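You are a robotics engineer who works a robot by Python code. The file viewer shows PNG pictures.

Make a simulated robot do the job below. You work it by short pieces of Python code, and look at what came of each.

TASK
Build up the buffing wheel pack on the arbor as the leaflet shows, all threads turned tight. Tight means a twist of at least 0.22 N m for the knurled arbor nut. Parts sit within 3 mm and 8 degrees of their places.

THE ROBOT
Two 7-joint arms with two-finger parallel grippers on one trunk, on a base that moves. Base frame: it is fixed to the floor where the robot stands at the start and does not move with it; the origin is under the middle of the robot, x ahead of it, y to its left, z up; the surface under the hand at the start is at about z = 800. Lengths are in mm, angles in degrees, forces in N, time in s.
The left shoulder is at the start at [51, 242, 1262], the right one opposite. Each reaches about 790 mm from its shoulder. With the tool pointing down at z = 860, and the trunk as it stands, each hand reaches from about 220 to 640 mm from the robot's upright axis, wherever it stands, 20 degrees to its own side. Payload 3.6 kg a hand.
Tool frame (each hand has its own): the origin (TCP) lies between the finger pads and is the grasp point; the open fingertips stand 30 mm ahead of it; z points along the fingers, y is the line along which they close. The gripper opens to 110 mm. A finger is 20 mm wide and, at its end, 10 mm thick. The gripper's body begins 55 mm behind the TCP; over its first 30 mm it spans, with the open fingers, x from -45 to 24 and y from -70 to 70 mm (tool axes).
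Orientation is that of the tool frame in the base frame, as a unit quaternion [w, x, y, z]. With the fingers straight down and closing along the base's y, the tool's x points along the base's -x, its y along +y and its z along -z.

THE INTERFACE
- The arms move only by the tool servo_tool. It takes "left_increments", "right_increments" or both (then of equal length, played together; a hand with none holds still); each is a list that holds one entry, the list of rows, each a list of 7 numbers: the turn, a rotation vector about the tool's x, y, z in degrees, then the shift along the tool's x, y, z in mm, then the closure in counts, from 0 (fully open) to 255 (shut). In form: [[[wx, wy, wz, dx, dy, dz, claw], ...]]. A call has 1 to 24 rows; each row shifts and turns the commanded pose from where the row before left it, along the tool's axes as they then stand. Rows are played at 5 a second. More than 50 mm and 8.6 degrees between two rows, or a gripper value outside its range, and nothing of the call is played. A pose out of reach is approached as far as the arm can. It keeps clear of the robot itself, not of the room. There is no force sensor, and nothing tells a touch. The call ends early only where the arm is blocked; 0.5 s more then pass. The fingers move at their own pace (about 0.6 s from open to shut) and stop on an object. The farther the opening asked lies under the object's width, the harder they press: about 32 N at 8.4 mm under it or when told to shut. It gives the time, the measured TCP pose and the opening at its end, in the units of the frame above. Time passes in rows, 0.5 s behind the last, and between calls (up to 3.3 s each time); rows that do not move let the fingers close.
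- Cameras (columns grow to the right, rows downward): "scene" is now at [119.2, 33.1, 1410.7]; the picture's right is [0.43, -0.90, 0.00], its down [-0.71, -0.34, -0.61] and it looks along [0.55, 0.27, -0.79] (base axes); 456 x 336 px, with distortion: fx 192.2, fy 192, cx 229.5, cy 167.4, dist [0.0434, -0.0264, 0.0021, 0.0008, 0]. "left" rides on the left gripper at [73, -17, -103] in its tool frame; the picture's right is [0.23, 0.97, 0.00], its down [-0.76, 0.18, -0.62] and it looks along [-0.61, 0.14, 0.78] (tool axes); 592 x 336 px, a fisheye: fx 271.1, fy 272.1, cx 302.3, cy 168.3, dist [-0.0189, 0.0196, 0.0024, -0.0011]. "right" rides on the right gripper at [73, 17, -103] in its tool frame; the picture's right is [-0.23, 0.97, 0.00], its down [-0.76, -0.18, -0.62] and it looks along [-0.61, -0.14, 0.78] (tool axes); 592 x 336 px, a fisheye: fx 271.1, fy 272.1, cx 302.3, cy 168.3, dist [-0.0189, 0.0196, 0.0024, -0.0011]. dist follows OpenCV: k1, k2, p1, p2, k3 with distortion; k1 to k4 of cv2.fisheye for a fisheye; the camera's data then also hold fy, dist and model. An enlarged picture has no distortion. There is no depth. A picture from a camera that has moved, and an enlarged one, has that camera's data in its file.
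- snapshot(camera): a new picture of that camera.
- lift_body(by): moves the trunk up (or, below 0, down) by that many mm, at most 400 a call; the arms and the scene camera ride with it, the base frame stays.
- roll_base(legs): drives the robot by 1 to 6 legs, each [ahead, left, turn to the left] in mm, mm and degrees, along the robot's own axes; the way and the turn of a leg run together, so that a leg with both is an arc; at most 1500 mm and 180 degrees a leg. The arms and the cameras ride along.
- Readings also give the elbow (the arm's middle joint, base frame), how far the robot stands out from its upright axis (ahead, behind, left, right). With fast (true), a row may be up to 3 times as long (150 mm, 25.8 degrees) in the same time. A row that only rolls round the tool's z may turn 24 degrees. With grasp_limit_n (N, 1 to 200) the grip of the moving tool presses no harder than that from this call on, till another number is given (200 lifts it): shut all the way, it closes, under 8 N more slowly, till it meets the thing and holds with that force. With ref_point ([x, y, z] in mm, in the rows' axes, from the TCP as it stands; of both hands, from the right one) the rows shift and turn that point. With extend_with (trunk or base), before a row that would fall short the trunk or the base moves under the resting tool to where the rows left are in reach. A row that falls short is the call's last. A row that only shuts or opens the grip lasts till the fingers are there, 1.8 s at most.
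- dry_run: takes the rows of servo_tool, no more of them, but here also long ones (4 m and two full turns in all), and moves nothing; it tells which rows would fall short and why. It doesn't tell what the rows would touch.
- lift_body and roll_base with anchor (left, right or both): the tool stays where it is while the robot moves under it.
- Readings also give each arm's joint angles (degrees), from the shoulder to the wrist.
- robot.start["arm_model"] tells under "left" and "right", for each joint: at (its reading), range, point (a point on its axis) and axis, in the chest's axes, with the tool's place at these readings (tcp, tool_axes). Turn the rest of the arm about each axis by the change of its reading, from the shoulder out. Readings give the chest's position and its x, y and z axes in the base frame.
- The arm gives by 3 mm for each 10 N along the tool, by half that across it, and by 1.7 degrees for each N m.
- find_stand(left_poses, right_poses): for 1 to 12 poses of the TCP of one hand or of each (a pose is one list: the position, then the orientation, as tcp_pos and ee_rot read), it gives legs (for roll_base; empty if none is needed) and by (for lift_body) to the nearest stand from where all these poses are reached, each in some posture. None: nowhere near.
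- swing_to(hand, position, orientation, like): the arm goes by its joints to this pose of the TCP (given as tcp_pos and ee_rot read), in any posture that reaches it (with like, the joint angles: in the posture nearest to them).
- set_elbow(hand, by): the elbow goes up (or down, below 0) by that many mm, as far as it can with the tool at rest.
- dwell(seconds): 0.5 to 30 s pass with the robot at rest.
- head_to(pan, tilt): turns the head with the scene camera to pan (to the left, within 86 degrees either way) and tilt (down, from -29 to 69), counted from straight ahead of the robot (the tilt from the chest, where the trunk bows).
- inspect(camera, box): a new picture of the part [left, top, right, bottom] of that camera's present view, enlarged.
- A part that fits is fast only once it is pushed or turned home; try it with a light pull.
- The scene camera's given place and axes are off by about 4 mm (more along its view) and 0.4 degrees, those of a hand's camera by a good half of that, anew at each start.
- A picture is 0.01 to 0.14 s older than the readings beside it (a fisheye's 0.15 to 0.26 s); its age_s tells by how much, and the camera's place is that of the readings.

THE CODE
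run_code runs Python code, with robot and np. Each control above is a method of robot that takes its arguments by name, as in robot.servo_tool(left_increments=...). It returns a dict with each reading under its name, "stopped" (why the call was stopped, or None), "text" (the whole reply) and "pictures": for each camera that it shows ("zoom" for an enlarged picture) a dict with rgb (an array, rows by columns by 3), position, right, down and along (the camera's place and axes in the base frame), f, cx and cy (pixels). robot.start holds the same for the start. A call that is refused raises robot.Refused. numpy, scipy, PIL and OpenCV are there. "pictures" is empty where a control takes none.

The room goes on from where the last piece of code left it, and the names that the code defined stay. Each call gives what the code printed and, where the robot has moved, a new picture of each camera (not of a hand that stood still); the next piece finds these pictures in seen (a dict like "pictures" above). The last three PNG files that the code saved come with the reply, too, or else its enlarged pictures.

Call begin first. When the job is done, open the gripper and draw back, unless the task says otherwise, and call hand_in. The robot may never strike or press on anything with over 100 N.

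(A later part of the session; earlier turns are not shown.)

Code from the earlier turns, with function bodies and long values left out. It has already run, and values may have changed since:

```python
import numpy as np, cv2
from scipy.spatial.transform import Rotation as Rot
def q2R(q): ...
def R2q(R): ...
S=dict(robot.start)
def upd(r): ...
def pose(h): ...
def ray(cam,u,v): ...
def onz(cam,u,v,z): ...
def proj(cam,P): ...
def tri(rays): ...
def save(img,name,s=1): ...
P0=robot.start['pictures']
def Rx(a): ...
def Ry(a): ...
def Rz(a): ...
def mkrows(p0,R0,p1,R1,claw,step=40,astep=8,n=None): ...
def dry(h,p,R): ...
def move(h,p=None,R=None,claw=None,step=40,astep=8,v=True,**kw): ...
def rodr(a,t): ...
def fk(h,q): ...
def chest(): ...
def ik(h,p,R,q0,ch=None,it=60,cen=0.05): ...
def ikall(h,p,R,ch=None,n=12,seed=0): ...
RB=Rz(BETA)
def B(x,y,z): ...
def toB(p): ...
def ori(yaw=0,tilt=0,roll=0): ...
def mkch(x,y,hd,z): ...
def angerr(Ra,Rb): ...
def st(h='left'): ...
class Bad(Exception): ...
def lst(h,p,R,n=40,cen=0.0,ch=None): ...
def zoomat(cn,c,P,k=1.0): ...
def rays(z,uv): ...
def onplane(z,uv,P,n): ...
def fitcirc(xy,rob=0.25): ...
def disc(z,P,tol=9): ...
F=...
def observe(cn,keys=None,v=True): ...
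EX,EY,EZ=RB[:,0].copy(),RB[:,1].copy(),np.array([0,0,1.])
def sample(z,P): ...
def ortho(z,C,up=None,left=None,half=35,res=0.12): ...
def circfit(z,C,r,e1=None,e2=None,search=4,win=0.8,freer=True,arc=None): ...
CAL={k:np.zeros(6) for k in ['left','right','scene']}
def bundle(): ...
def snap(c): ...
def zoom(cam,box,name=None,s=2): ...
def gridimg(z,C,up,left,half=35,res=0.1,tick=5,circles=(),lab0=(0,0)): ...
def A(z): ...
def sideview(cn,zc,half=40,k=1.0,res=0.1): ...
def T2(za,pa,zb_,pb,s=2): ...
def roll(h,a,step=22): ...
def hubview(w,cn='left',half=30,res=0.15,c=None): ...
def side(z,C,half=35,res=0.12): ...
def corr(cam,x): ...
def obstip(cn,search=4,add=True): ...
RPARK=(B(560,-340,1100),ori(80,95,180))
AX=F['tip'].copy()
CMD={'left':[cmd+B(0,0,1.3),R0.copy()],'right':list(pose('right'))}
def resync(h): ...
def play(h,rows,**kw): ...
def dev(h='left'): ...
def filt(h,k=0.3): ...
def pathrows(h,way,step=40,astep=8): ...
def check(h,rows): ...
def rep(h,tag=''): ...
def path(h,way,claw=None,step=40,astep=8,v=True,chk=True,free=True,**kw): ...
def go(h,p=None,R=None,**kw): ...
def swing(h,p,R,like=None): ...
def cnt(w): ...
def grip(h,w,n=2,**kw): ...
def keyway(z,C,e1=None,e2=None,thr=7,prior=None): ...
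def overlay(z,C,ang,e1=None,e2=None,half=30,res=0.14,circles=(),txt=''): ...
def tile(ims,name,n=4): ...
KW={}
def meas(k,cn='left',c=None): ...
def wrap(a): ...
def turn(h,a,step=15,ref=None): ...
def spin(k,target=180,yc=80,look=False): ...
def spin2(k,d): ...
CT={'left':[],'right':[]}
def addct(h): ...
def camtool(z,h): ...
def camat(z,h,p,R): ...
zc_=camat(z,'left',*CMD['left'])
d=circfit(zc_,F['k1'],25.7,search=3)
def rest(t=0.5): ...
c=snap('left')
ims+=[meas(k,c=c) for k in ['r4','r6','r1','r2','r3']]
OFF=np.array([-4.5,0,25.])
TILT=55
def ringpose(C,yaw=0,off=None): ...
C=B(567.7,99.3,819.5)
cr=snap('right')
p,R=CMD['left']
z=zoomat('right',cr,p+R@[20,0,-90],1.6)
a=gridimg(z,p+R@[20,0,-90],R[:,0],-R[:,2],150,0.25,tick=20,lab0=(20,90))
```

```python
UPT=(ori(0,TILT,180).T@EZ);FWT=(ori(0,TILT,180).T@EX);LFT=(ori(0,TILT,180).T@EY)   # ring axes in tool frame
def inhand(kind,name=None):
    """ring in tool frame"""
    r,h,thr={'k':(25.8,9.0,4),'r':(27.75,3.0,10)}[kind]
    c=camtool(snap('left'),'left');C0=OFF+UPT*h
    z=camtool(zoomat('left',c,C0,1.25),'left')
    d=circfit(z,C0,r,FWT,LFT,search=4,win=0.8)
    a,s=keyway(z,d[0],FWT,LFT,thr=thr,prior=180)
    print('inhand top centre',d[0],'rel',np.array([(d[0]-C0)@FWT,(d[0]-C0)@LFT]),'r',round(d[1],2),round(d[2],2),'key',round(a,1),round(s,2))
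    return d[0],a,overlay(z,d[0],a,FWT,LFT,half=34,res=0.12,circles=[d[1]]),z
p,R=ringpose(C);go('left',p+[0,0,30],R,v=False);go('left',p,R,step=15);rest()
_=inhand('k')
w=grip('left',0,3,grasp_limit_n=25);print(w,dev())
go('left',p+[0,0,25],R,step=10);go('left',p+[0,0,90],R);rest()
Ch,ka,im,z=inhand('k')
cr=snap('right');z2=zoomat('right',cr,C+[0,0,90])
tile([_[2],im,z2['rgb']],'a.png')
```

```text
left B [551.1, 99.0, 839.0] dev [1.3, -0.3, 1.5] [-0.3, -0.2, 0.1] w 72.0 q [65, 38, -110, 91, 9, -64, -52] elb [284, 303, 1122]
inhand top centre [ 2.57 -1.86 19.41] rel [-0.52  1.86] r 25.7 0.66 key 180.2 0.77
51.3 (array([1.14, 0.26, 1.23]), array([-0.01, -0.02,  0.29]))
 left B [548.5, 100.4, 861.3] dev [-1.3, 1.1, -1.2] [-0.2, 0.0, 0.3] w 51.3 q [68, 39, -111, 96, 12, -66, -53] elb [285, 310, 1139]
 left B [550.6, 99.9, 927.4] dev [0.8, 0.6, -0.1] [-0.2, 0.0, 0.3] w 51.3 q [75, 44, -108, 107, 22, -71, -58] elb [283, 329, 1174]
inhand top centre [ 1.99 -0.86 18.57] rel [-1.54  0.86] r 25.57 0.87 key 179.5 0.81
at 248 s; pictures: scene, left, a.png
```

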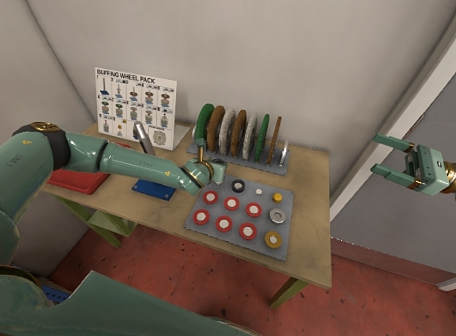

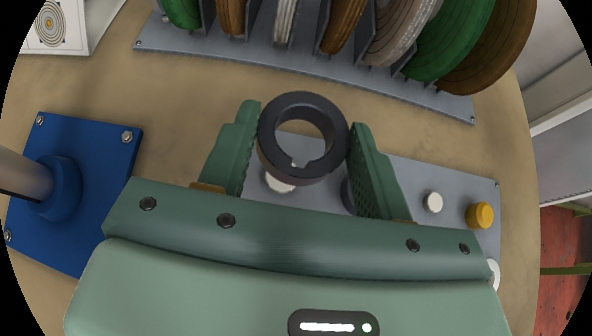

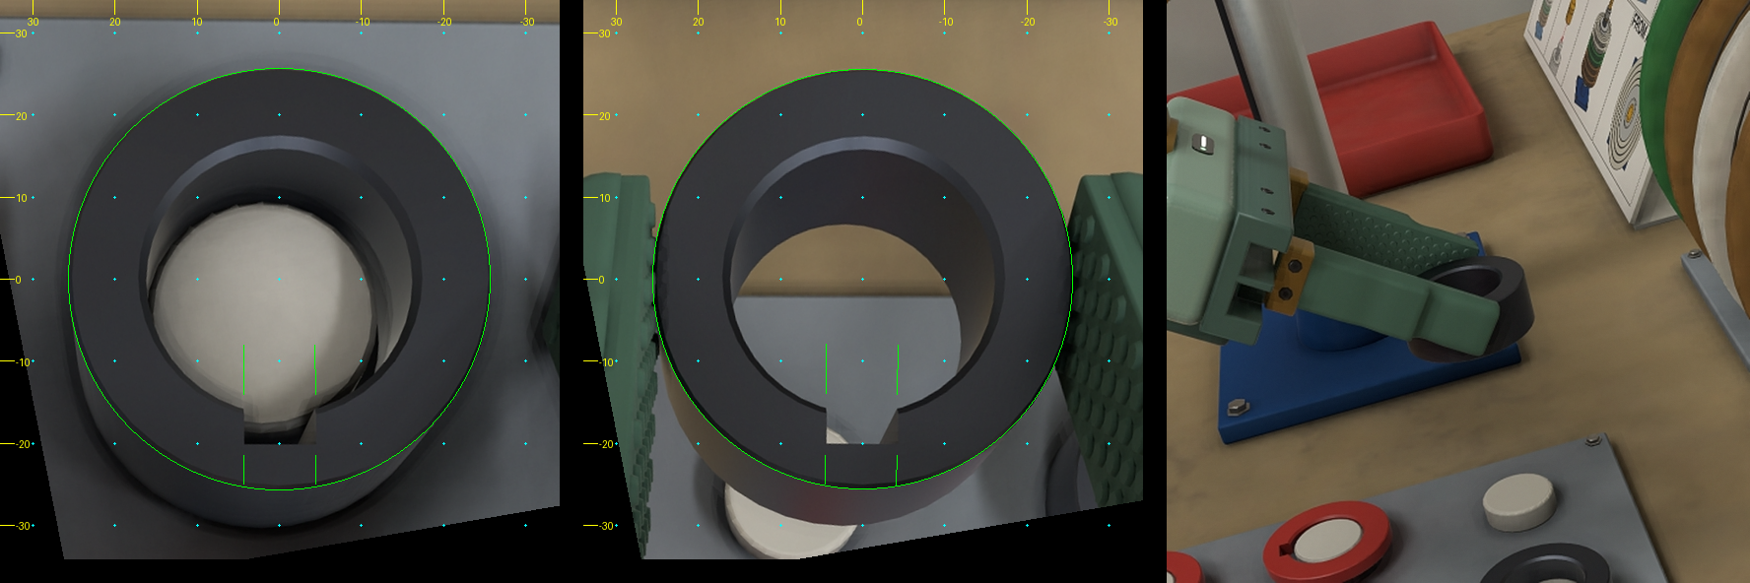

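```python
HELD={}
def overpose(z,yaw=None):
    R=ori(HELD['yaw'] if yaw is None else yaw,TILT,180);return A(z)+HELD['d']-R@HELD['c'],R
def tipinhand():
    p,R=CMD['left'];c=camtool(snap('left'),'left');T0=R.T@(AX+HELD['d']-p)
    z=camtool(zoomat('left',c,T0,1.25),'left');d=circfit(z,T0,9.5,R.T@EX,R.T@EY,search=4)
    e=toB(R@(d[0]-HELD['c']));print('tip rel ring',e,'r',round(d[1],2),round(d[2],2));return e,d,z
HELD.update(c=Ch-UPT*10,yaw=180-ka,d=np.zeros(3))
p,R=CMD['left']
path('left',[(np.array([p[0],p[1],1145]),R),overpose(1125)]);rest()
go('left',*overpose(1095),step=20);rest()
z=zoomat('left',snap('left'),A(1090),1.25);save(z['rgb'],'a.png')
```

```text
left B [493.9, 326.0, 1145.2] dev [-2.1, -0.9, 1.2] [0.4, 0.1, -0.0] w 51.3 q [102, 92, -98, 123, 66, -52, -119] elb [75, 447, 1262]
 left B [495.6, 325.5, 1114.4] dev [-0.5, -1.4, 0.4] [-0.2, -0.1, 0.0] w 51.3 q [98, 92, -101, 122, 57, -47, -115] elb [82, 447, 1256]
at 253 s; pictures: scene, left, a.png
```

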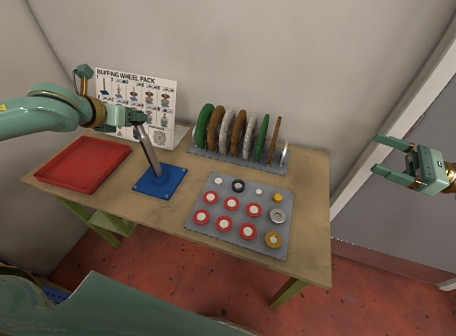

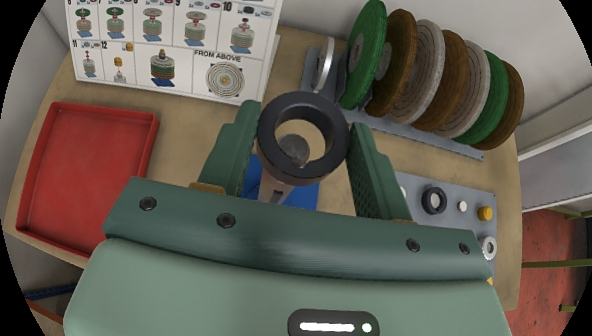

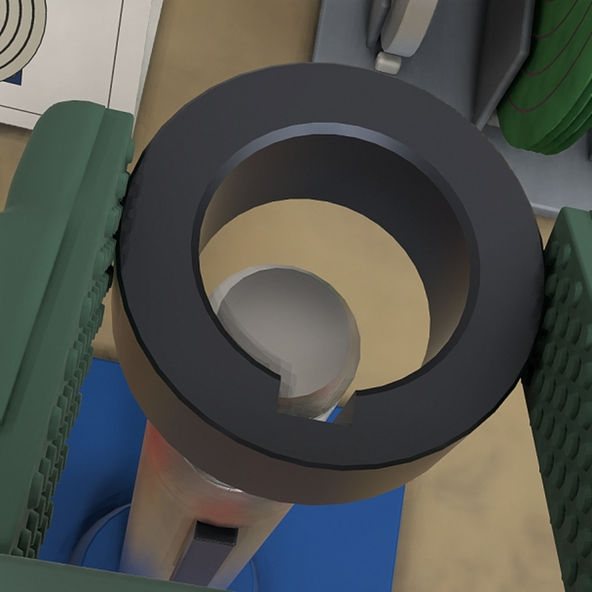

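```python
go('left',*overpose(1062),step=15);rest()
e,d,z=tipinhand();a=z['rgb']
if d[2]>0.6: HELD['d']=HELD['d']+B(e[0],e[1],0)
for zz in [1045,1034,1030,1026]:
    go('left',*overpose(zz),step=8,free=zz>1040)
    if dev()[0][2]>2.5: print('contact?');break
rest()
z=zoomat('left',snap('left'),A(1040),1.25);z2=zoomat('right',snap('right'),A(1030));tile([a,z['rgb'],z2['rgb']],'a.png')
```

```text
left B [495.5, 325.0, 1080.5] dev [-0.5, -1.9, -0.5] [-0.2, -0.1, 0.0] w 51.3 q [94, 91, -104, 121, 47, -42, -109] elb [85, 444, 1256]
tip rel ring [-0.4   2.36 17.19] r 9.44 1.0
 left B [495.6, 330.5, 1063.7] dev [-0.1, 1.3, -0.3] [-0.1, -0.1, 0.1] w 51.3 q [92, 90, -105, 119, 42, -39, -107] elb [86, 447, 1254]
 left B [495.3, 328.5, 1054.0] dev [-0.4, -0.7, 1.0] [0.1, 0.4, -0.2] w 51.3 q [91, 89, -105, 119, 39, -39, -105] elb [91, 443, 1254]
 left B [494.3, 327.7, 1049.0] dev [-1.4, -1.6, -0.0] [0.1, 0.4, -0.2] w 51.3 q [90, 89, -106, 119, 38, -38, -104] elb [90, 446, 1253]
 left B [494.4, 327.9, 1045.8] dev [-1.3, -1.3, 0.8] [0.1, 0.4, -0.2] w 51.3 q [90, 89, -106, 118, 37, -38, -103] elb [94, 444, 1252]
at 258 s; pictures: scene, left, a.png
```

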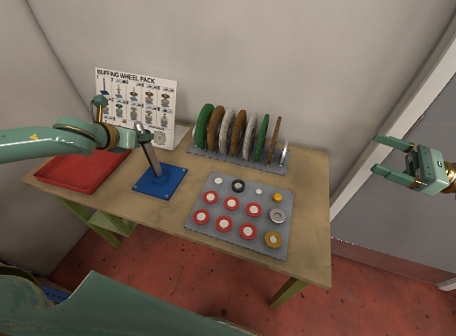

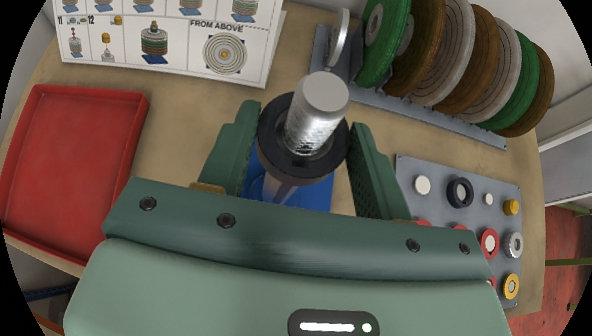

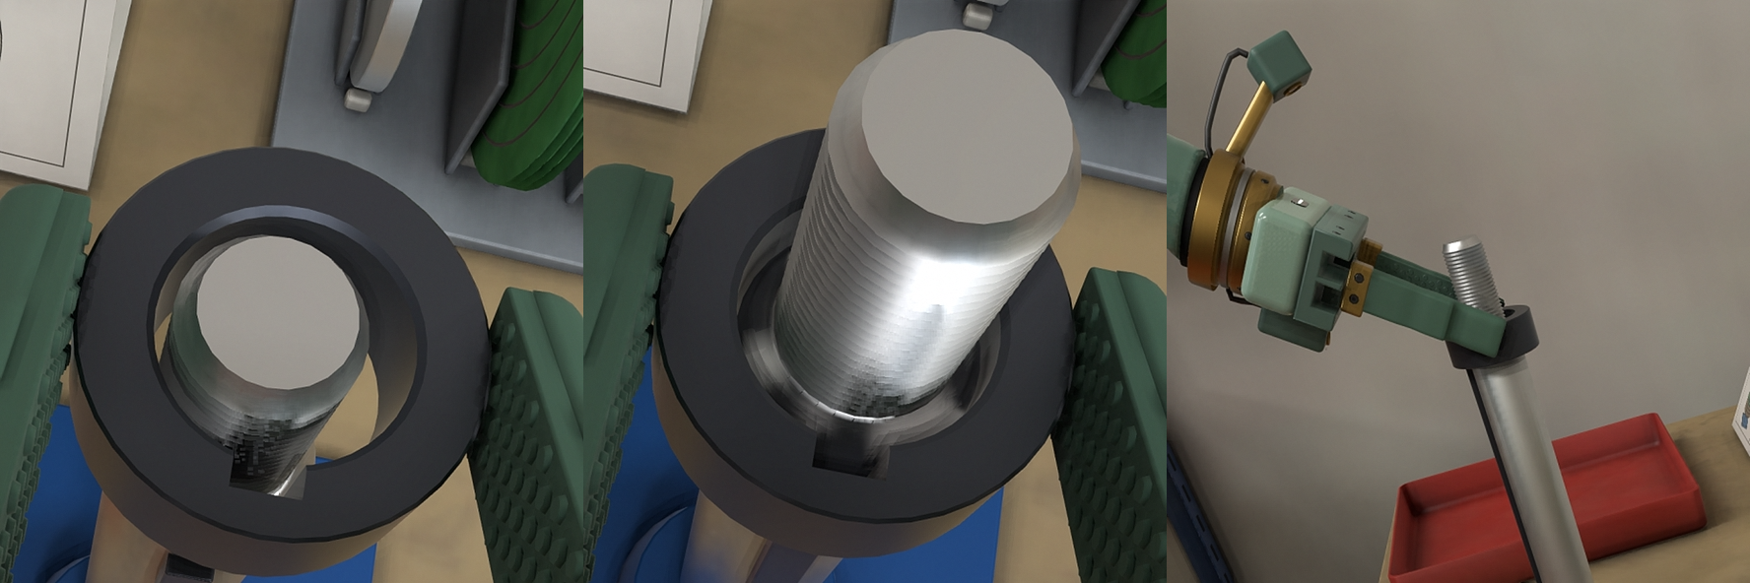

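```python
def descend(zs,posefn,lim=3.2,step=10):
    for zz in zs:
        go('left',*posefn(zz),step=step,free=False,v=False,chk=False)
        d,a=dev();print(zz,d.round(1).tolist(),a.round(1).tolist(),np.round(S['left_joint angles']).astype(int).tolist())
        if d[2]>lim or np.hypot(d[0],d[1])>5: print('RESIST');return False
    return True
check('left',pathrows('left',[overpose(852)]))
ok=descend([1021,1014,1004,990,970,950,930,910,890,870,858,853],overpose)
rest()
z=zoomat('left',snap('left'),A(860),1.5);z2=zoomat('right',snap('right'),A(860));tile([z['rgb'],z2['rgb']],'a.png')
```

```text
1021 [-1.8, -1.1, 0.8] [0.2, 0.1, -0.2] [89, 89, -106, 118, 34, -38, -101]
1014 [-1.7, -1.5, 1.0] [-0.0, 0.1, -0.0] [88, 88, -107, 118, 32, -37, -99]
1004 [-0.8, -1.1, 0.5] [0.1, 0.1, -0.1] [87, 88, -107, 117, 28, -36, -96]
990 [-0.0, -0.6, 0.5] [0.2, 0.1, 0.0] [85, 86, -108, 116, 24, -35, -92]
970 [-1.0, -1.1, 0.7] [0.2, 0.1, 0.0] [82, 85, -108, 114, 16, -34, -86]
950 [-0.8, 0.3, -0.4] [-0.0, 0.0, -0.3] [78, 83, -108, 111, 9, -33, -80]
930 [-0.4, -0.8, 0.7] [-0.0, 0.2, -0.3] [80, 80, -113, 109, 1, -33, -72]
910 [-0.7, -0.4, 0.8] [-0.1, 0.3, -0.3] [76, 78, -112, 106, -4, -32, -66]
890 [-0.7, -0.4, 1.9] [-0.1, 0.3, -0.3] [72, 76, -111, 103, -10, -33, -60]
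870 [-1.8, -1.3, 1.3] [-0.1, 0.3, -0.3] [68, 74, -110, 100, -15, -33, -55]
858 [-2.4, -1.3, 1.7] [-0.1, 0.3, -0.5] [66, 72, -109, 98, -18, -33, -52]
853 [-1.0, -0.2, 1.2] [-0.1, 0.3, -0.3] [65, 72, -109, 97, -19, -33, -51]
at 267 s; pictures: scene, left, a.png
```

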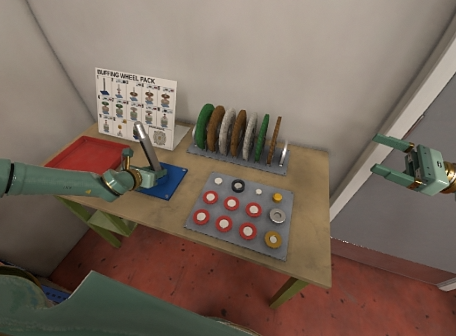

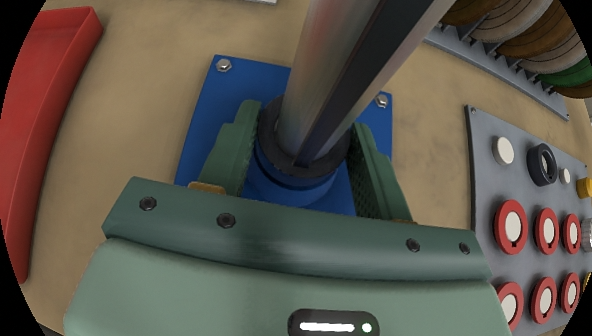

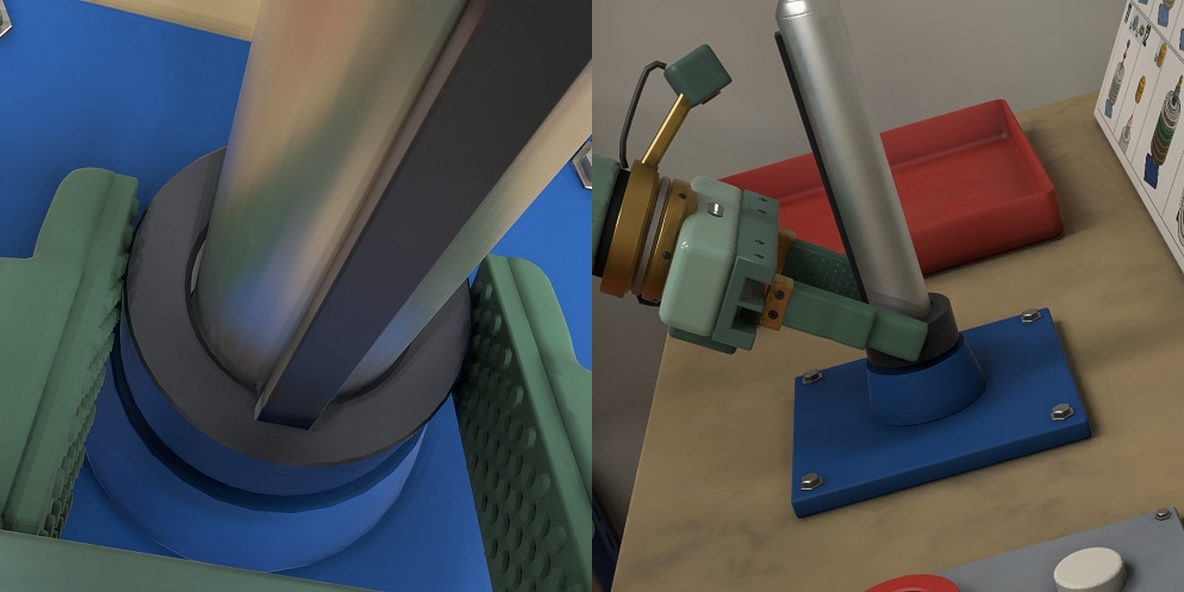

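```python
go('left',*overpose(851),free=False)
grip('left',80,3)
p,R=CMD['left']
path('left',[(p+B(-45,0,25),R),(p+B(-60,0,110),R)]);rest()
a,_=sideview('right',860,50,1.0,0.15);z=zoomat('left',snap('left'),A(860),1.0)
tile([a,z['rgb']],'a.png')
for zc in (1262,1160,1080):
    ch=mkch(10,-110,0,zc);print('shoulder z',zc)
    for nm,p,R in [('FR',B(770-57*np.sin(np.radians(76)),-124,873),ori(0,76,180))]+[(f'psi{ps} r{ro} z{zz}',A(zz)-57*(RB@Rz(ps)[:,0]),ori(ps,90,ro)) for ps,ro,zz in [(-45,90,1026),(25,90,1026),(-45,90,1100),(-20,90,885),(-45,270,1026),(25,270,1026),(0,270,885),(0,270,1100)]]:
        o=ikall('left',p,R,ch,n=6);print('  ',nm,[(round(m),np.round(q).astype(int).tolist()) for m,q in o[:3]])
```

```text
left B [494.9, 328.6, 871.8] dev [-0.8, -0.6, 1.8] [-0.1, 0.3, -0.5] w 51.3 q [65, 72, -109, 96, -19, -33, -51] elb [163, 418, 1190]
 left B [434.6, 329.8, 981.2] dev [-1.1, 0.5, 1.2] [0.3, -0.0, -0.1] w 80.1 q [71, 93, -103, 122, 4, -35, -77] elb [70, 445, 1251]
shoulder z 1262
   FR []
   psi-45 r90 z1026 [(69, [21, 78, -47, 72, -2, 72, -58]), (61, [8, 38, 27, 72, -87, 92, -22]), (30, [23, 23, 49, 72, 134, -121, -128])]
   psi25 r90 z1026 [(15, [-4, -8, 24, 123, 6, -24, -87]), (12, [-3, -11, 27, 123, 15, -25, -99]), (1, [11, 68, -46, 123, 108, 90, 171])]
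   psi-45 r90 z1100 [(61, [8, 42, 31, 83, -86, 89, -9]), (59, [16, 88, -40, 83, 4, 67, -53]), (28, [22, 27, 46, 82, 136, -115, -118])]
   psi-20 r90 z885 [(67, [1, 59, -35, 73, 24, 53, -84]), (36, [4, 13, 39, 73, -94, 73, -31]), (16, [26, -1, 77, 73, 105, -111, -156])]
   psi-45 r270 z1026 [(55, [56, 80, -92, 72, 10, 76, 113]), (44, [65, 80, -103, 72, 12, 77, 111]), (31, [23, 22, 50, 72, 133, -123, 53])]
   psi25 r270 z1026 [(21, [32, 73, -71, 123, -13, -97, -126]), (21, [-9, 50, -15, 123, 111, 69, -17]), (10, [-1, -13, 29, 123, 20, -25, 75])]
   psi0 r270 z885 [(49, [40, 67, -98, 89, 81, 78, 44]), (13, [9, -10, 56, 89, 104, -65, 8]), (6, [42, -17, 102, 89, 89, -108, 13])]
   psi0 r270 z1100 [(18, [58, 96, -91, 126, 108, 55, 33]), (18, [-10, 21, 32, 126, -136, 37, -120]), (18, [12, 98, -49, 126, -42, -61, -112])]
shoulder z 1160
   FR [(15, [73, -8, -104, 39, 7, -57, -55]), (11, [55, -12, -52, 39, -32, -47, -83]), (10, [53, -13, -45, 39, 118, 44, 70])]
   psi-45 r90 z1026 [(59, [9, 44, 32, 85, -85, 88, -4]), (55, [16, 92, -38, 85, 6, 66, -51]), (28, [22, 30, 44, 85, 136, -112, -115])]
   psi25 r90 z1026 [(8, [21, 80, -43, 136, 123, 95, 162]), (8, [3, 0, 22, 136, 9, -52, -72]), (8, [2, 1, 21, 136, 8, -52, -70])]
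   psi-45 r90 z1100 [(54, [12, 50, 32, 90, -84, 85, 7]), (47, [21, 100, -38, 90, 9, 64, -44]), (38, [105, 96, -109, 90, -9, 60, -28])]
   psi-20 r90 z885 [(48, [-18, 74, -15, 95, 42, 42, -89]), (39, [-1, 16, 39, 95, -98, 67, -6]), (23, [18, 0, 61, 95, 108, -100, -138])]
   psi-45 r270 z1026 [(41, [78, 91, -98, 85, 4, 65, 131]), (29, [26, 27, 48, 85, 135, -119, 69])]
   psi25 r270 z1026 [(8, [-7, 45, 1, 136, 132, 71, -45]), (8, [54, 83, -79, 136, 2, -99, -133]), (8, [8, -10, 28, 136, 17, -52, 91])]
   psi0 r270 z885 [(34, [50, 82, -99, 110, 91, 70, 38]), (34, [-21, 38, 11, 110, -99, -6, -129]), (15, [-16, 21, 22, 110, -94, 16, -157])]
   psi0 r270 z1100 [(10, [-2, 32, 35, 134, -149, 55, -104]), (10, [39, -8, 58, 134, 77, -111, 81]), (10, [41, 108, -60, 134, 128, 46, 31])]
shoulder z 1080
   FR [(21, [85, -2, -107, 56, 23, -66, -57]), (18, [61, -5, -60, 56, -8, -61, -90]), (17, [59, -6, -54, 56, -12, -59, -95])]
   psi-45 r90 z1026 [(54, [12, 51, 32, 90, -83, 85, 8]), (47, [22, 100, -38, 90, 9, 64, -43]), (39, [105, 96, -108, 90, -10, 60, -27])]
   psi25 r90 z1026 [(2, [31, 86, -37, 142, 139, 96, 155]), (2, [55, 87, -62, 142, 17, -96, 35]), (2, [15, 7, 21, 142, 17, -76, -64])]
   psi-45 r90 z1100 [(53, [18, 59, 30, 91, -80, 82, 17]), (49, [109, 97, -98, 91, -22, 60, -9]), (44, [33, 103, -37, 91, 1, 61, -27])]
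   psi-20 r90 z885 [(37, [-2, 22, 40, 107, -102, 63, 12]), (30, [14, 7, 54, 107, 107, -92, -124]), (27, [-39, 69, 21, 107, 28, 25, -65])]
   psi-45 r270 z1026 [(28, [32, 32, 45, 90, 136, -118, 81]), (24, [73, 96, -80, 90, -5, 61, 148]), (0, [14, 48, 33, 90, -87, 88, -172])]
   psi25 r270 z1026 [(2, [8, 30, 12, 142, 148, 80, -80]), (2, [73, 87, -81, 142, 17, -96, -144]), (2, [19, -3, 25, 142, 20, -75, 103])]
   psi0 r270 z885 [(22, [57, 92, -96, 122, 102, 59, 35]), (22, [-13, 21, 29, 122, -129, 30, -125]), (22, [-4, 94, -36, 122, -45, -63, -110])]
   psi0 r270 z1100 [(9, [2, 50, 37, 135, -151, 61, -87]), (9, [24, 127, -38, 135, 131, 45, 49]), (9, [134, 109, -116, 135, 36, -38, 159])]
at 270 s; pictures: scene, left, a.png
```

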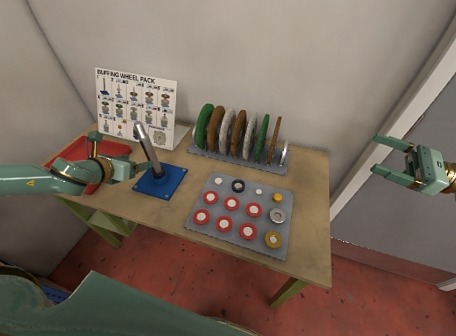

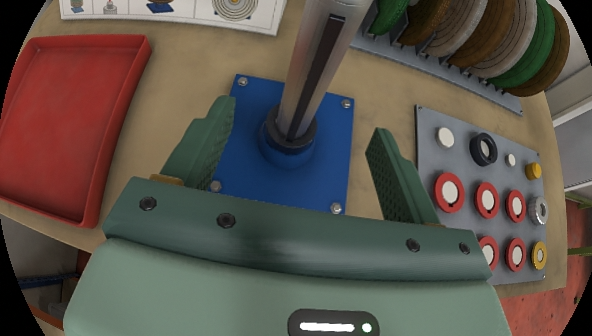

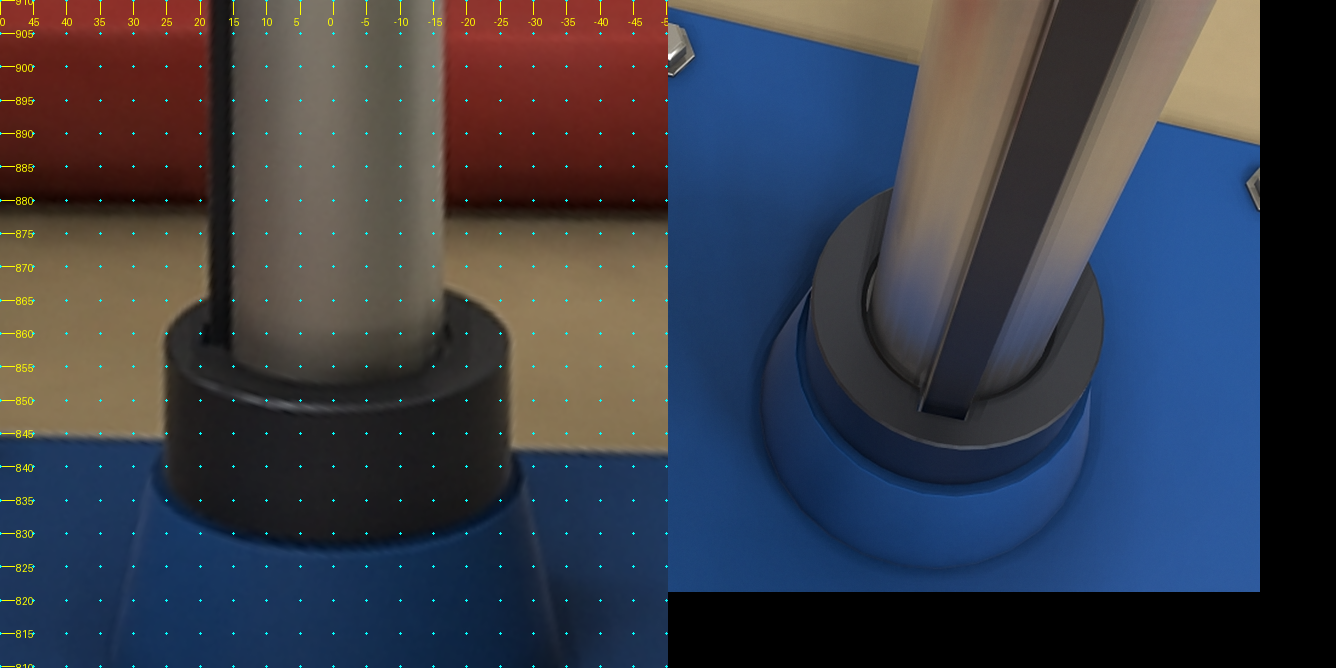

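```python
path('left',[(B(440,330,1140),ori(0,45,180)),(B(510,330,1170),ori(0,25,180))])
go('left',B(540,100,1130),ori(0,35,180))
go('left',B(580,-40,1080),ori(0,55,180))
def lift(by,anchor='both'):
    kw=dict(anchor=anchor) if anchor else {}
    r=upd(robot.lift_body(by=float(by),**kw))
    print('lift',r['stopped'],toB(S['chest position']),toB(S['chest axes'][2]),dev('left'),dev('right'));return r
lift(-150);rest();st();st('right')
```

```text
left B [512.6, 329.1, 1168.5] dev [2.6, -0.9, -1.5] [0.1, 0.3, -0.3] w 80.1 q [87, 74, -67, 101, 111, -101, -124] elb [170, 425, 1260]
 left B [538.9, 100.2, 1129.7] dev [-1.1, 0.2, -0.3] [-0.0, 0.0, 0.2] w 80.1 q [88, 48, -78, 115, 89, -101, -84] elb [288, 347, 1241]
 left B [577.2, -41.4, 1078.4] dev [-2.8, -1.4, -1.6] [0.1, 0.3, 0.0] w 80.1 q [81, 25, -87, 106, 53, -100, -66] elb [347, 238, 1190]
lift None [  87.6  -109.13 1114.2 ] [ 0.22 -0.    0.98] (array([-2.37, -0.65, -1.52]), array([ 0.12, -0.31, -0.19])) (array([-0.15,  0.24, -0.3 ]), array([-0.11,  0.02,  0.11]))
left B [ 576.92  -40.58 1077.6 ] z-axis [0.821, -0.001, -0.571] w 80.1 q [102, 25, -74, 116, 83, -124, -58] elb [ 400.  239. 1112.] t 278.4
right B [ 560.62 -339.51 1099.6 ] z-axis [0.174, 0.981, 0.087] w 110.1 q [72, 63, -52, 93, -32, 65, -99] elb [ 256. -617. 1039.] t 278.4
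at 278 s; pictures: scene, left
```

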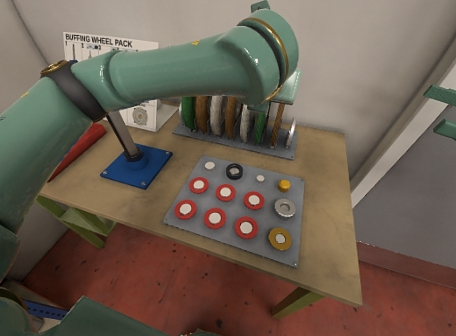

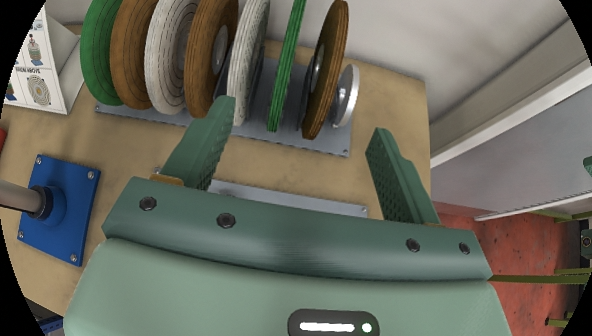

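```python
filt('left',0.6)
go('right',B(600,-340,1020),ori(60,85,180))
def rackpose(C,al,r):
    R=ori(0,al,180);return np.array(C)-r*R[:,2],R
CF=B(770,-124.3,859)
go('left',*rackpose(CF,70,170),claw=cnt(26));rest()
cr=snap('right');C=B(770,-129.3,859);z=zoomat('right',cr,C,1.0)
d=circfit(z,C,49.6,EX,EZ,search=4,win=1.0);print(toB(d[0]),d[1:])
a,s=keyway(z,d[0],EZ,-EX,prior=-129);print(a,s)
im=overlay(z,d[0],a,EZ,-EX,half=60,res=0.2,circles=[d[1]])
c=snap('left');z=zoomat('left',c,CF+B(-47,0,15));R=ori(0,76,180)
im2=gridimg(z,CF-50*R[:,2],R[:,0],EY,half=50,res=0.17,tick=5,lab0=(0,-124))
tile([im,im2],'a.png')
```

```text
right B [599.4, -338.2, 1020.7] dev [-0.6, 1.8, 0.7] [-0.2, 0.3, 0.4] w 110.1 q [68, 65, -58, 100, -37, 36, -86] elb [241, -626, 1034]
 left B [610.2, -123.9, 918.7] dev [-0.1, 0.4, 1.6] [0.1, -0.1, -0.0] w 32.2 q [86, 11, -94, 100, 36, -108, -52] elb [403, 162, 1017]
[ 769.78 -129.3   858.23] (49.53821586737749, 0.43333333333333335)
-134.625 0.44649481773376465
at 282 s; pictures: scene, right, left, a.png
```

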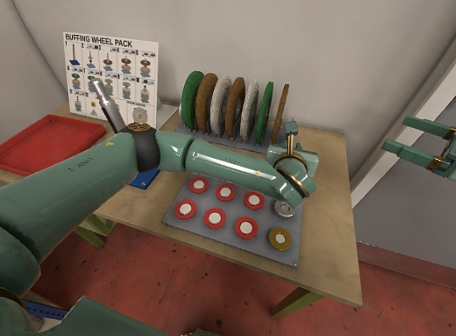

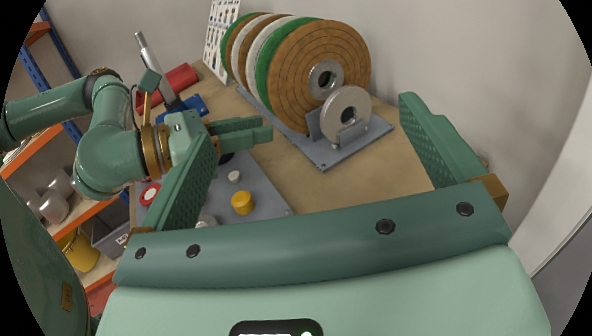

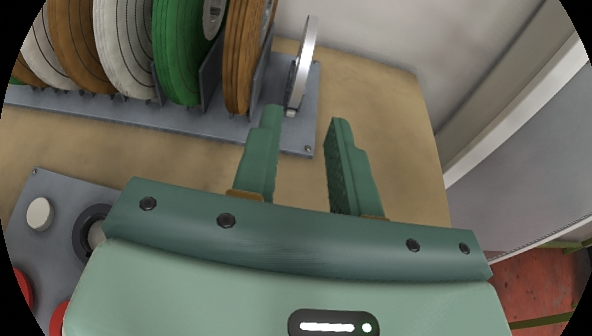

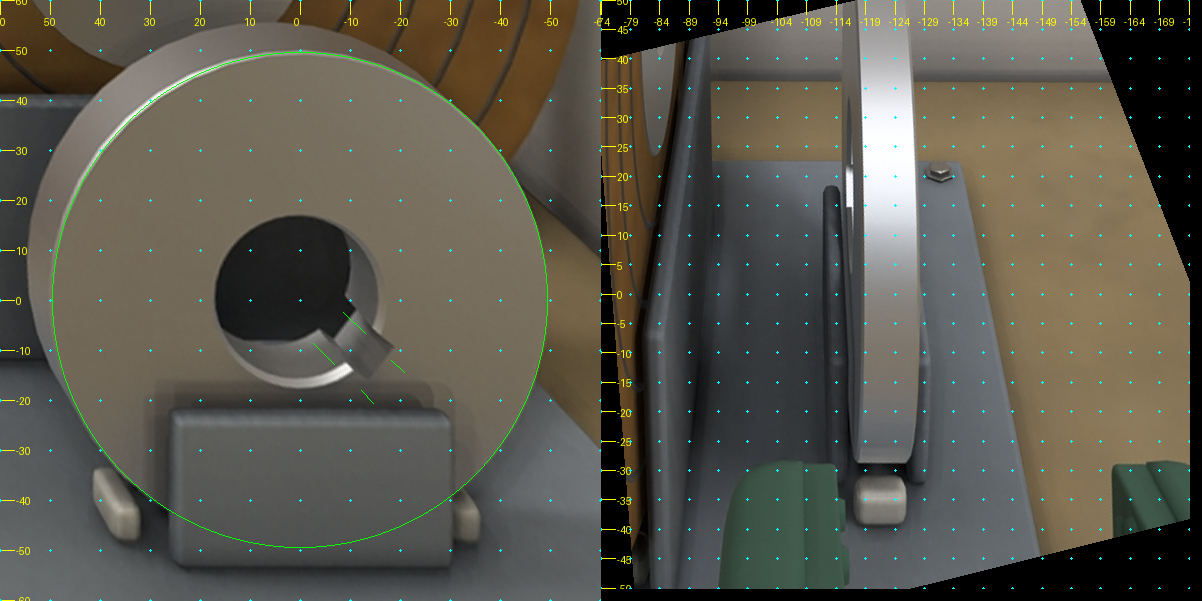

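```python
CF=B(769.8,-123.4,858.5)
print(grip('left',26,2,grasp_limit_n=200))
go('left',*rackpose(CF,76,110),step=30)
go('left',*rackpose(CF,76,70),step=15);rest()
z=zoomat('left',snap('left'),CF+B(-47,0,15),1.3);z2=zoomat('right',snap('right'),CF+B(-100,0,20),1.2)
tile([z['rgb'],z2['rgb']],'a.png')
```

```text
26.1
 left B [663.7, -124.0, 885.2] dev [0.7, -0.6, 0.1] [-0.1, -0.2, -0.2] w 26.1 q [85, 8, -101, 84, 22, -92, -50] elb [404, 146, 1010]
 left B [703.0, -123.1, 875.5] dev [1.1, 0.3, 0.1] [-0.1, -0.2, -0.2] w 26.1 q [87, 4, -104, 73, 20, -82, -51] elb [408, 129, 1021]
at 285 s; pictures: scene, left, a.png
```

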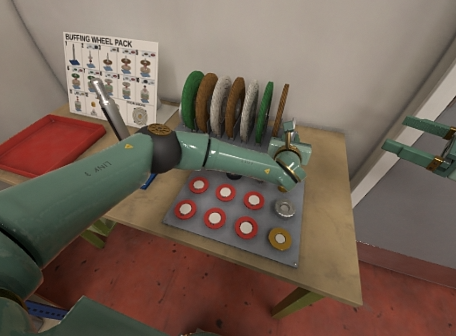

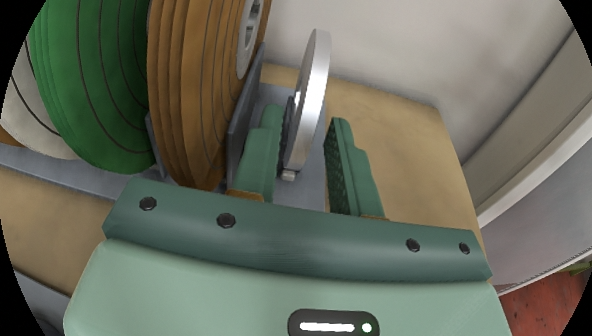

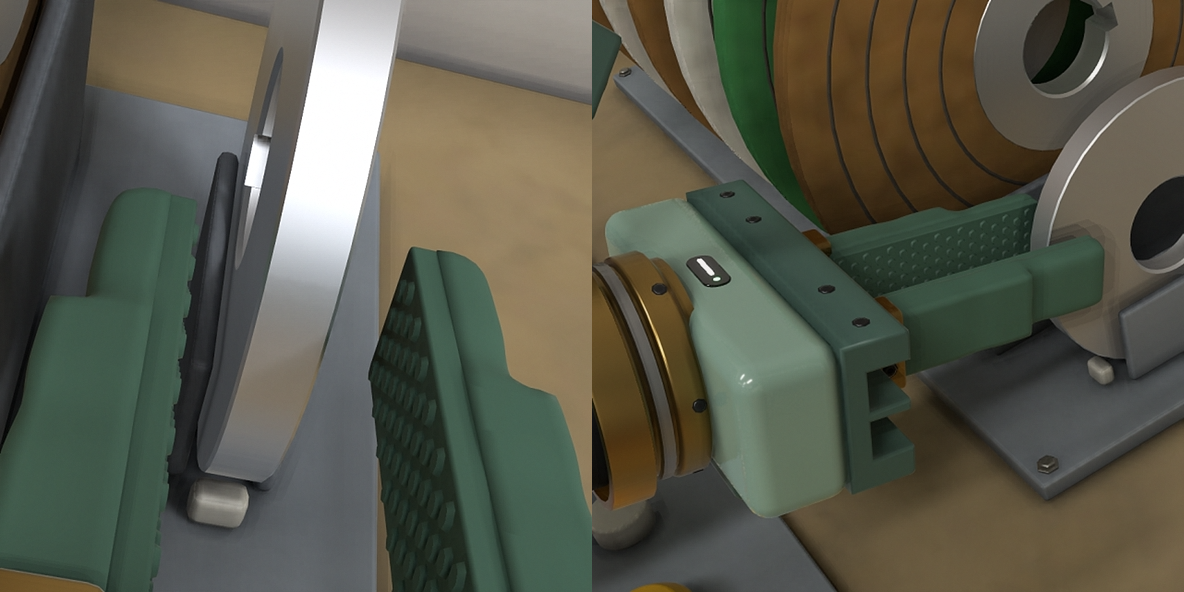

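```python
go('left',*rackpose(CF,76,58),step=8)
w=grip('left',0,3);print(w,dev())
p,R=CMD['left']
go('left',p+B(-2,0,12),R,step=6,free=False)
go('left',p+B(-12,0,45),R,step=12,free=False)
go('left',p+B(-50,-15,90),R,step=20);rest()
def discinhand(r0,rr,half_t,prior,cn='right',k=1.0,hub=None):
    p,R=CMD['left'];c=snap(cn);s=np.sign((c['position']-p)@R[:,1])
    C=p+R@[0,s*half_t,r0];e1=-R[:,2];e2=-R[:,0]
    z=zoomat(cn,c,C,k);d=circfit(z,C,rr,e1,e2,search=5,win=1.0)
    a,sc=keyway(z,d[0],e1,e2,prior=prior);ct=R.T@(d[0]-p)
    print('centre in tool',ct,'r',round(d[1],2),round(d[2],2),'phi',round(a,1),round(sc,2))
    return ct,a,overlay(z,d[0],a,e1,e2,half=rr+8,res=(rr+8)/300,circles=[d[1]]),z
ct,phi,im,z=discinhand(58,49.6,5,155)
save(im,'a.png')
```

```text
left B [712.9, -122.6, 871.7] dev [-0.6, 0.8, -0.8] [-0.1, 0.3, 0.0] w 26.1 q [87, 3, -105, 69, 20, -78, -52] elb [409, 119, 1020]
9.8 (array([ 0.06,  0.43, -0.98]), array([-0.1 ,  0.24, -0.15]))
 left B [711.7, -123.2, 883.0] dev [0.4, -0.1, -1.3] [0.1, 0.2, -0.0] w 9.8 q [88, 4, -104, 71, 22, -79, -54] elb [412, 124, 1028]
 left B [700.9, -123.0, 915.3] dev [-0.5, 0.2, -2.0] [0.1, 0.2, -0.2] w 9.8 q [90, 6, -100, 78, 25, -85, -55] elb [414, 137, 1039]
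 left B [663.2, -136.7, 960.9] dev [-0.1, 1.5, -1.4] [-0.0, 0.3, -0.1] w 9.8 q [92, 7, -96, 89, 33, -98, -55] elb [415, 142, 1050]
centre in tool [-1.59  5.   58.39] r 49.45 0.58 phi 156.6 0.93
at 290 s; pictures: scene, left, a.png
```

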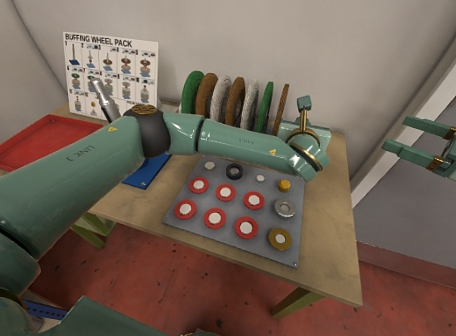

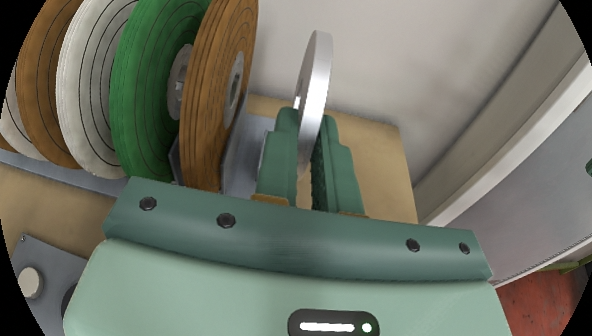

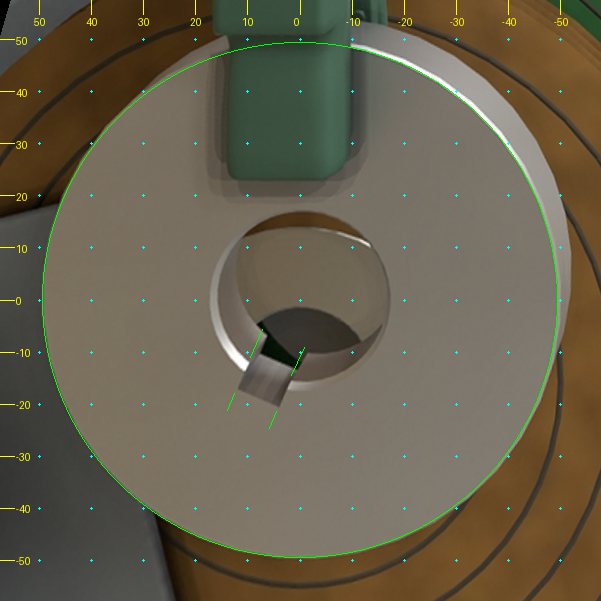

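```python
DH=dict(c=np.array([ct[0],0,ct[2]]),phi=phi,d=np.zeros(3))
go('left',B(600,-60,1060),ori(0,60,180))
lift(150);filt('left')
go('left',B(560,80,1150),ori(0,55,180))
def hpose(z,psi,ro=None):
    R=ori(psi,90,DH['ro'] if ro is None else ro);return A(z)+DH['d']-R@DH['c'],R
DH['ro']=90
def kaz(R):
    f=np.radians(DH['phi']);k=toB(R@np.array([-np.sin(f),0,-np.cos(f)]));return np.degrees(np.arctan2(k[1],k[0]))
print(kaz(hpose(1150,-45)[1]))
roll('left',-90);rep('left')
for way in [[(B(520,250,1160),ori(-20,70,90))],[(B(520,250,1160),ori(-20,70,90)),hpose(1150,-45)],[(B(520,250,1160),ori(-20,70,90)),hpose(1150,-45),hpose(1026,-45)]]:
    try: check('left',pathrows('left',way));print('ok')
    except Bad: pass
```

```text
left B [598.3, -62.9, 1060.1] dev [-1.7, -2.9, 0.1] [0.1, 0.0, 0.0] w 9.8 q [102, 22, -80, 112, 71, -117, -59] elb [407, 221, 1107]
lift None [  39.21 -108.51 1263.  ] [ 0.09 -0.    1.  ] (array([-0.47, -1.08, -1.73]), array([ 0.06,  0.03, -0.15])) (array([-1.15,  1.68, -2.31]), array([-0.05,  0.22,  0.34]))
 left B [558.7, 78.7, 1151.5] dev [-1.3, -1.3, 1.5] [-0.1, 0.1, -0.1] w 9.8 q [92, 48, -87, 121, 63, -92, -74] elb [289, 345, 1250]
-68.37500000000001
 left B [558.8, 79.8, 1149.9] dev [-0.8, 0.2, -0.5] [-0.1, -0.0, 0.3] w 9.8 q [80, 46, -72, 121, 62, -99, 12] elb [290, 339, 1211]
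ok
ok
ok
at 297 s; pictures: scene, left
```

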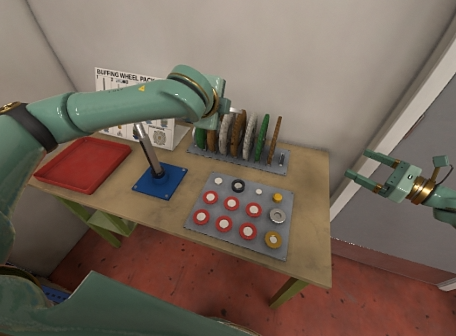

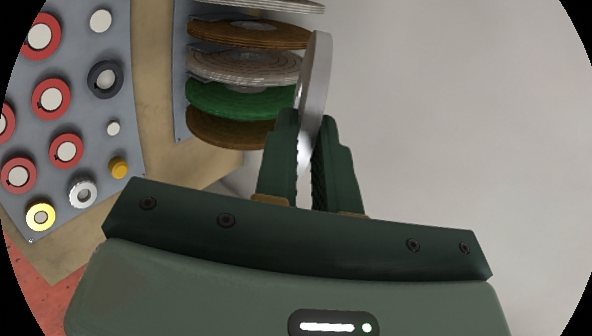

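```python
path('left',[(B(520,250,1160),ori(-20,70,90)),hpose(1150,-45)])
go('left',*hpose(1105,-45),step=25)
ROBS=(B(530,60,1170),ori(92,82,180))
path('right',[RPARK,ROBS]);rest()
def hubobs(zc,half_t,rr,prior=None,cn='right',k=1.0,search=5):
    c=snap(cn);C=A(zc+half_t);z=zoomat(cn,c,C,k);d=circfit(z,C,rr,search=search,win=1.0)
    a,sc=keyway(z,d[0],prior=prior)
    print('face centre rel axis',toB(d[0]-C),'r',round(d[1],2),round(d[2],2),'key az',round(a,1),round(sc,2))
    return d,a,overlay(z,d[0],a,half=rr+8,res=(rr+8)/296,circles=[d[1],17]),z
d,a,im,z=hubobs(1105,5,49.6,-68)
tile([im,z['rgb']],'a.png')
```

```text
left B [472.7, 369.7, 1150.6] dev [0.4, -0.6, 0.6] [0.4, 0.0, 0.0] w 9.8 q [-6, 100, -22, 87, 16, 69, -57] elb [95, 444, 1300]
 left B [471.8, 369.6, 1104.9] dev [-0.4, -0.7, -0.1] [0.1, -0.1, -0.0] w 9.8 q [-6, 86, -14, 83, 0, 66, -49] elb [86, 445, 1229]
 right B [530.3, 61.3, 1169.7] dev [0.3, 1.3, -0.3] [0.1, 0.2, -0.0] w 110.1 q [81, 7, -79, 68, -46, 40, -82] elb [365, -358, 1190]
face centre rel axis [0.25 0.06 0.  ] r 49.46 0.57 key az -68.0 0.94
at 305 s; pictures: scene, right, left, a.png
```

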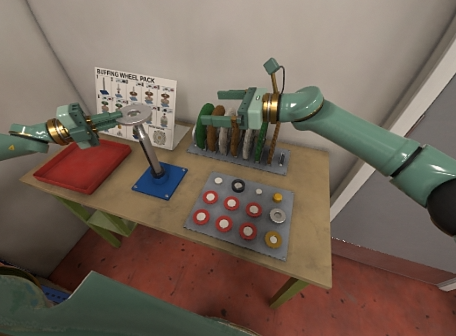

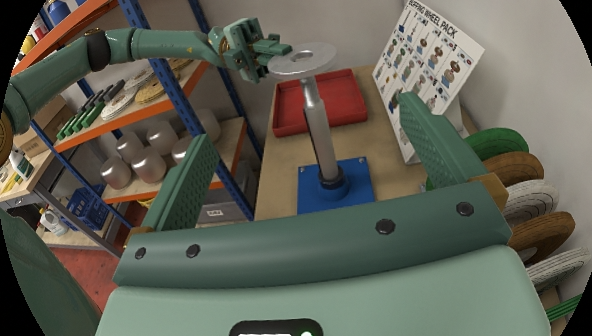

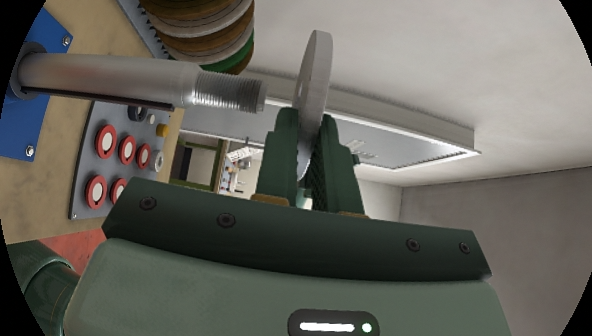

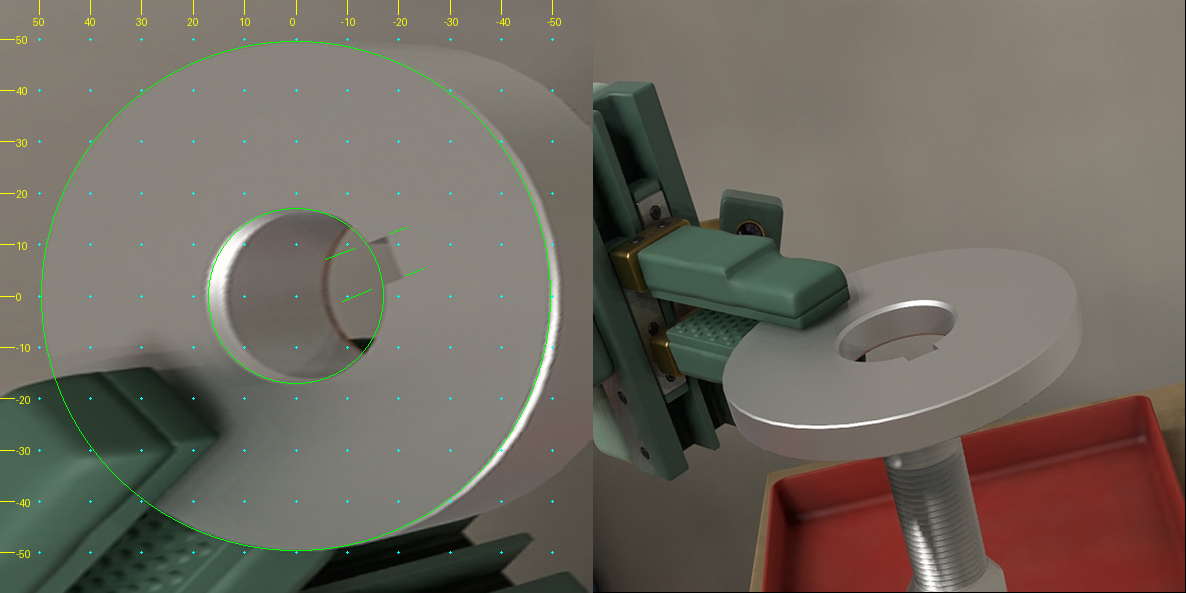

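```python
go('left',*hpose(1060,-45),step=15)
go('left',*hpose(1045,-60),step=15,astep=5)
ok=descend([1036,1031,1028,1026.5],lambda z:hpose(z,-60),step=5)
rest();d,a,im,z=hubobs(1026.5,5,49.6,-83)
grip('left',30,3);rest()
z2=zoomat('right',snap('right'),A(1030))
tile([im,z['rgb'],z2['rgb']],'a.png')
```

```text
left B [472.0, 369.5, 1059.1] dev [-0.3, -0.8, -0.9] [0.0, -0.1, 0.1] w 9.8 q [1, 77, -18, 78, -11, 67, -47] elb [83, 435, 1182]
 left B [485.5, 378.2, 1044.5] dev [0.9, -1.1, -0.5] [-0.4, 0.0, 0.1] w 9.8 q [32, 64, -33, 50, -46, 102, -49] elb [150, 406, 1138]
1036 [-1.1, 0.3, -0.5] [-0.3, -0.0, 0.2] [33, 63, -34, 48, -47, 103, -50]
1031 [-1.5, 0.5, 0.9] [-0.4, 0.0, 0.1] [33, 62, -34, 47, -47, 104, -51]
1028 [-0.9, -1.3, 0.0] [-0.3, 0.2, 0.1] [33, 62, -34, 46, -48, 104, -52]
1026.5 [0.2, -0.2, -0.9] [-0.3, 0.0, -0.1] [34, 61, -35, 45, -48, 105, -52]
face centre rel axis [-0.26  0.62  0.  ] r 49.8 0.77 key az -83.2 0.79
at 312 s; pictures: scene, left, a.png
```

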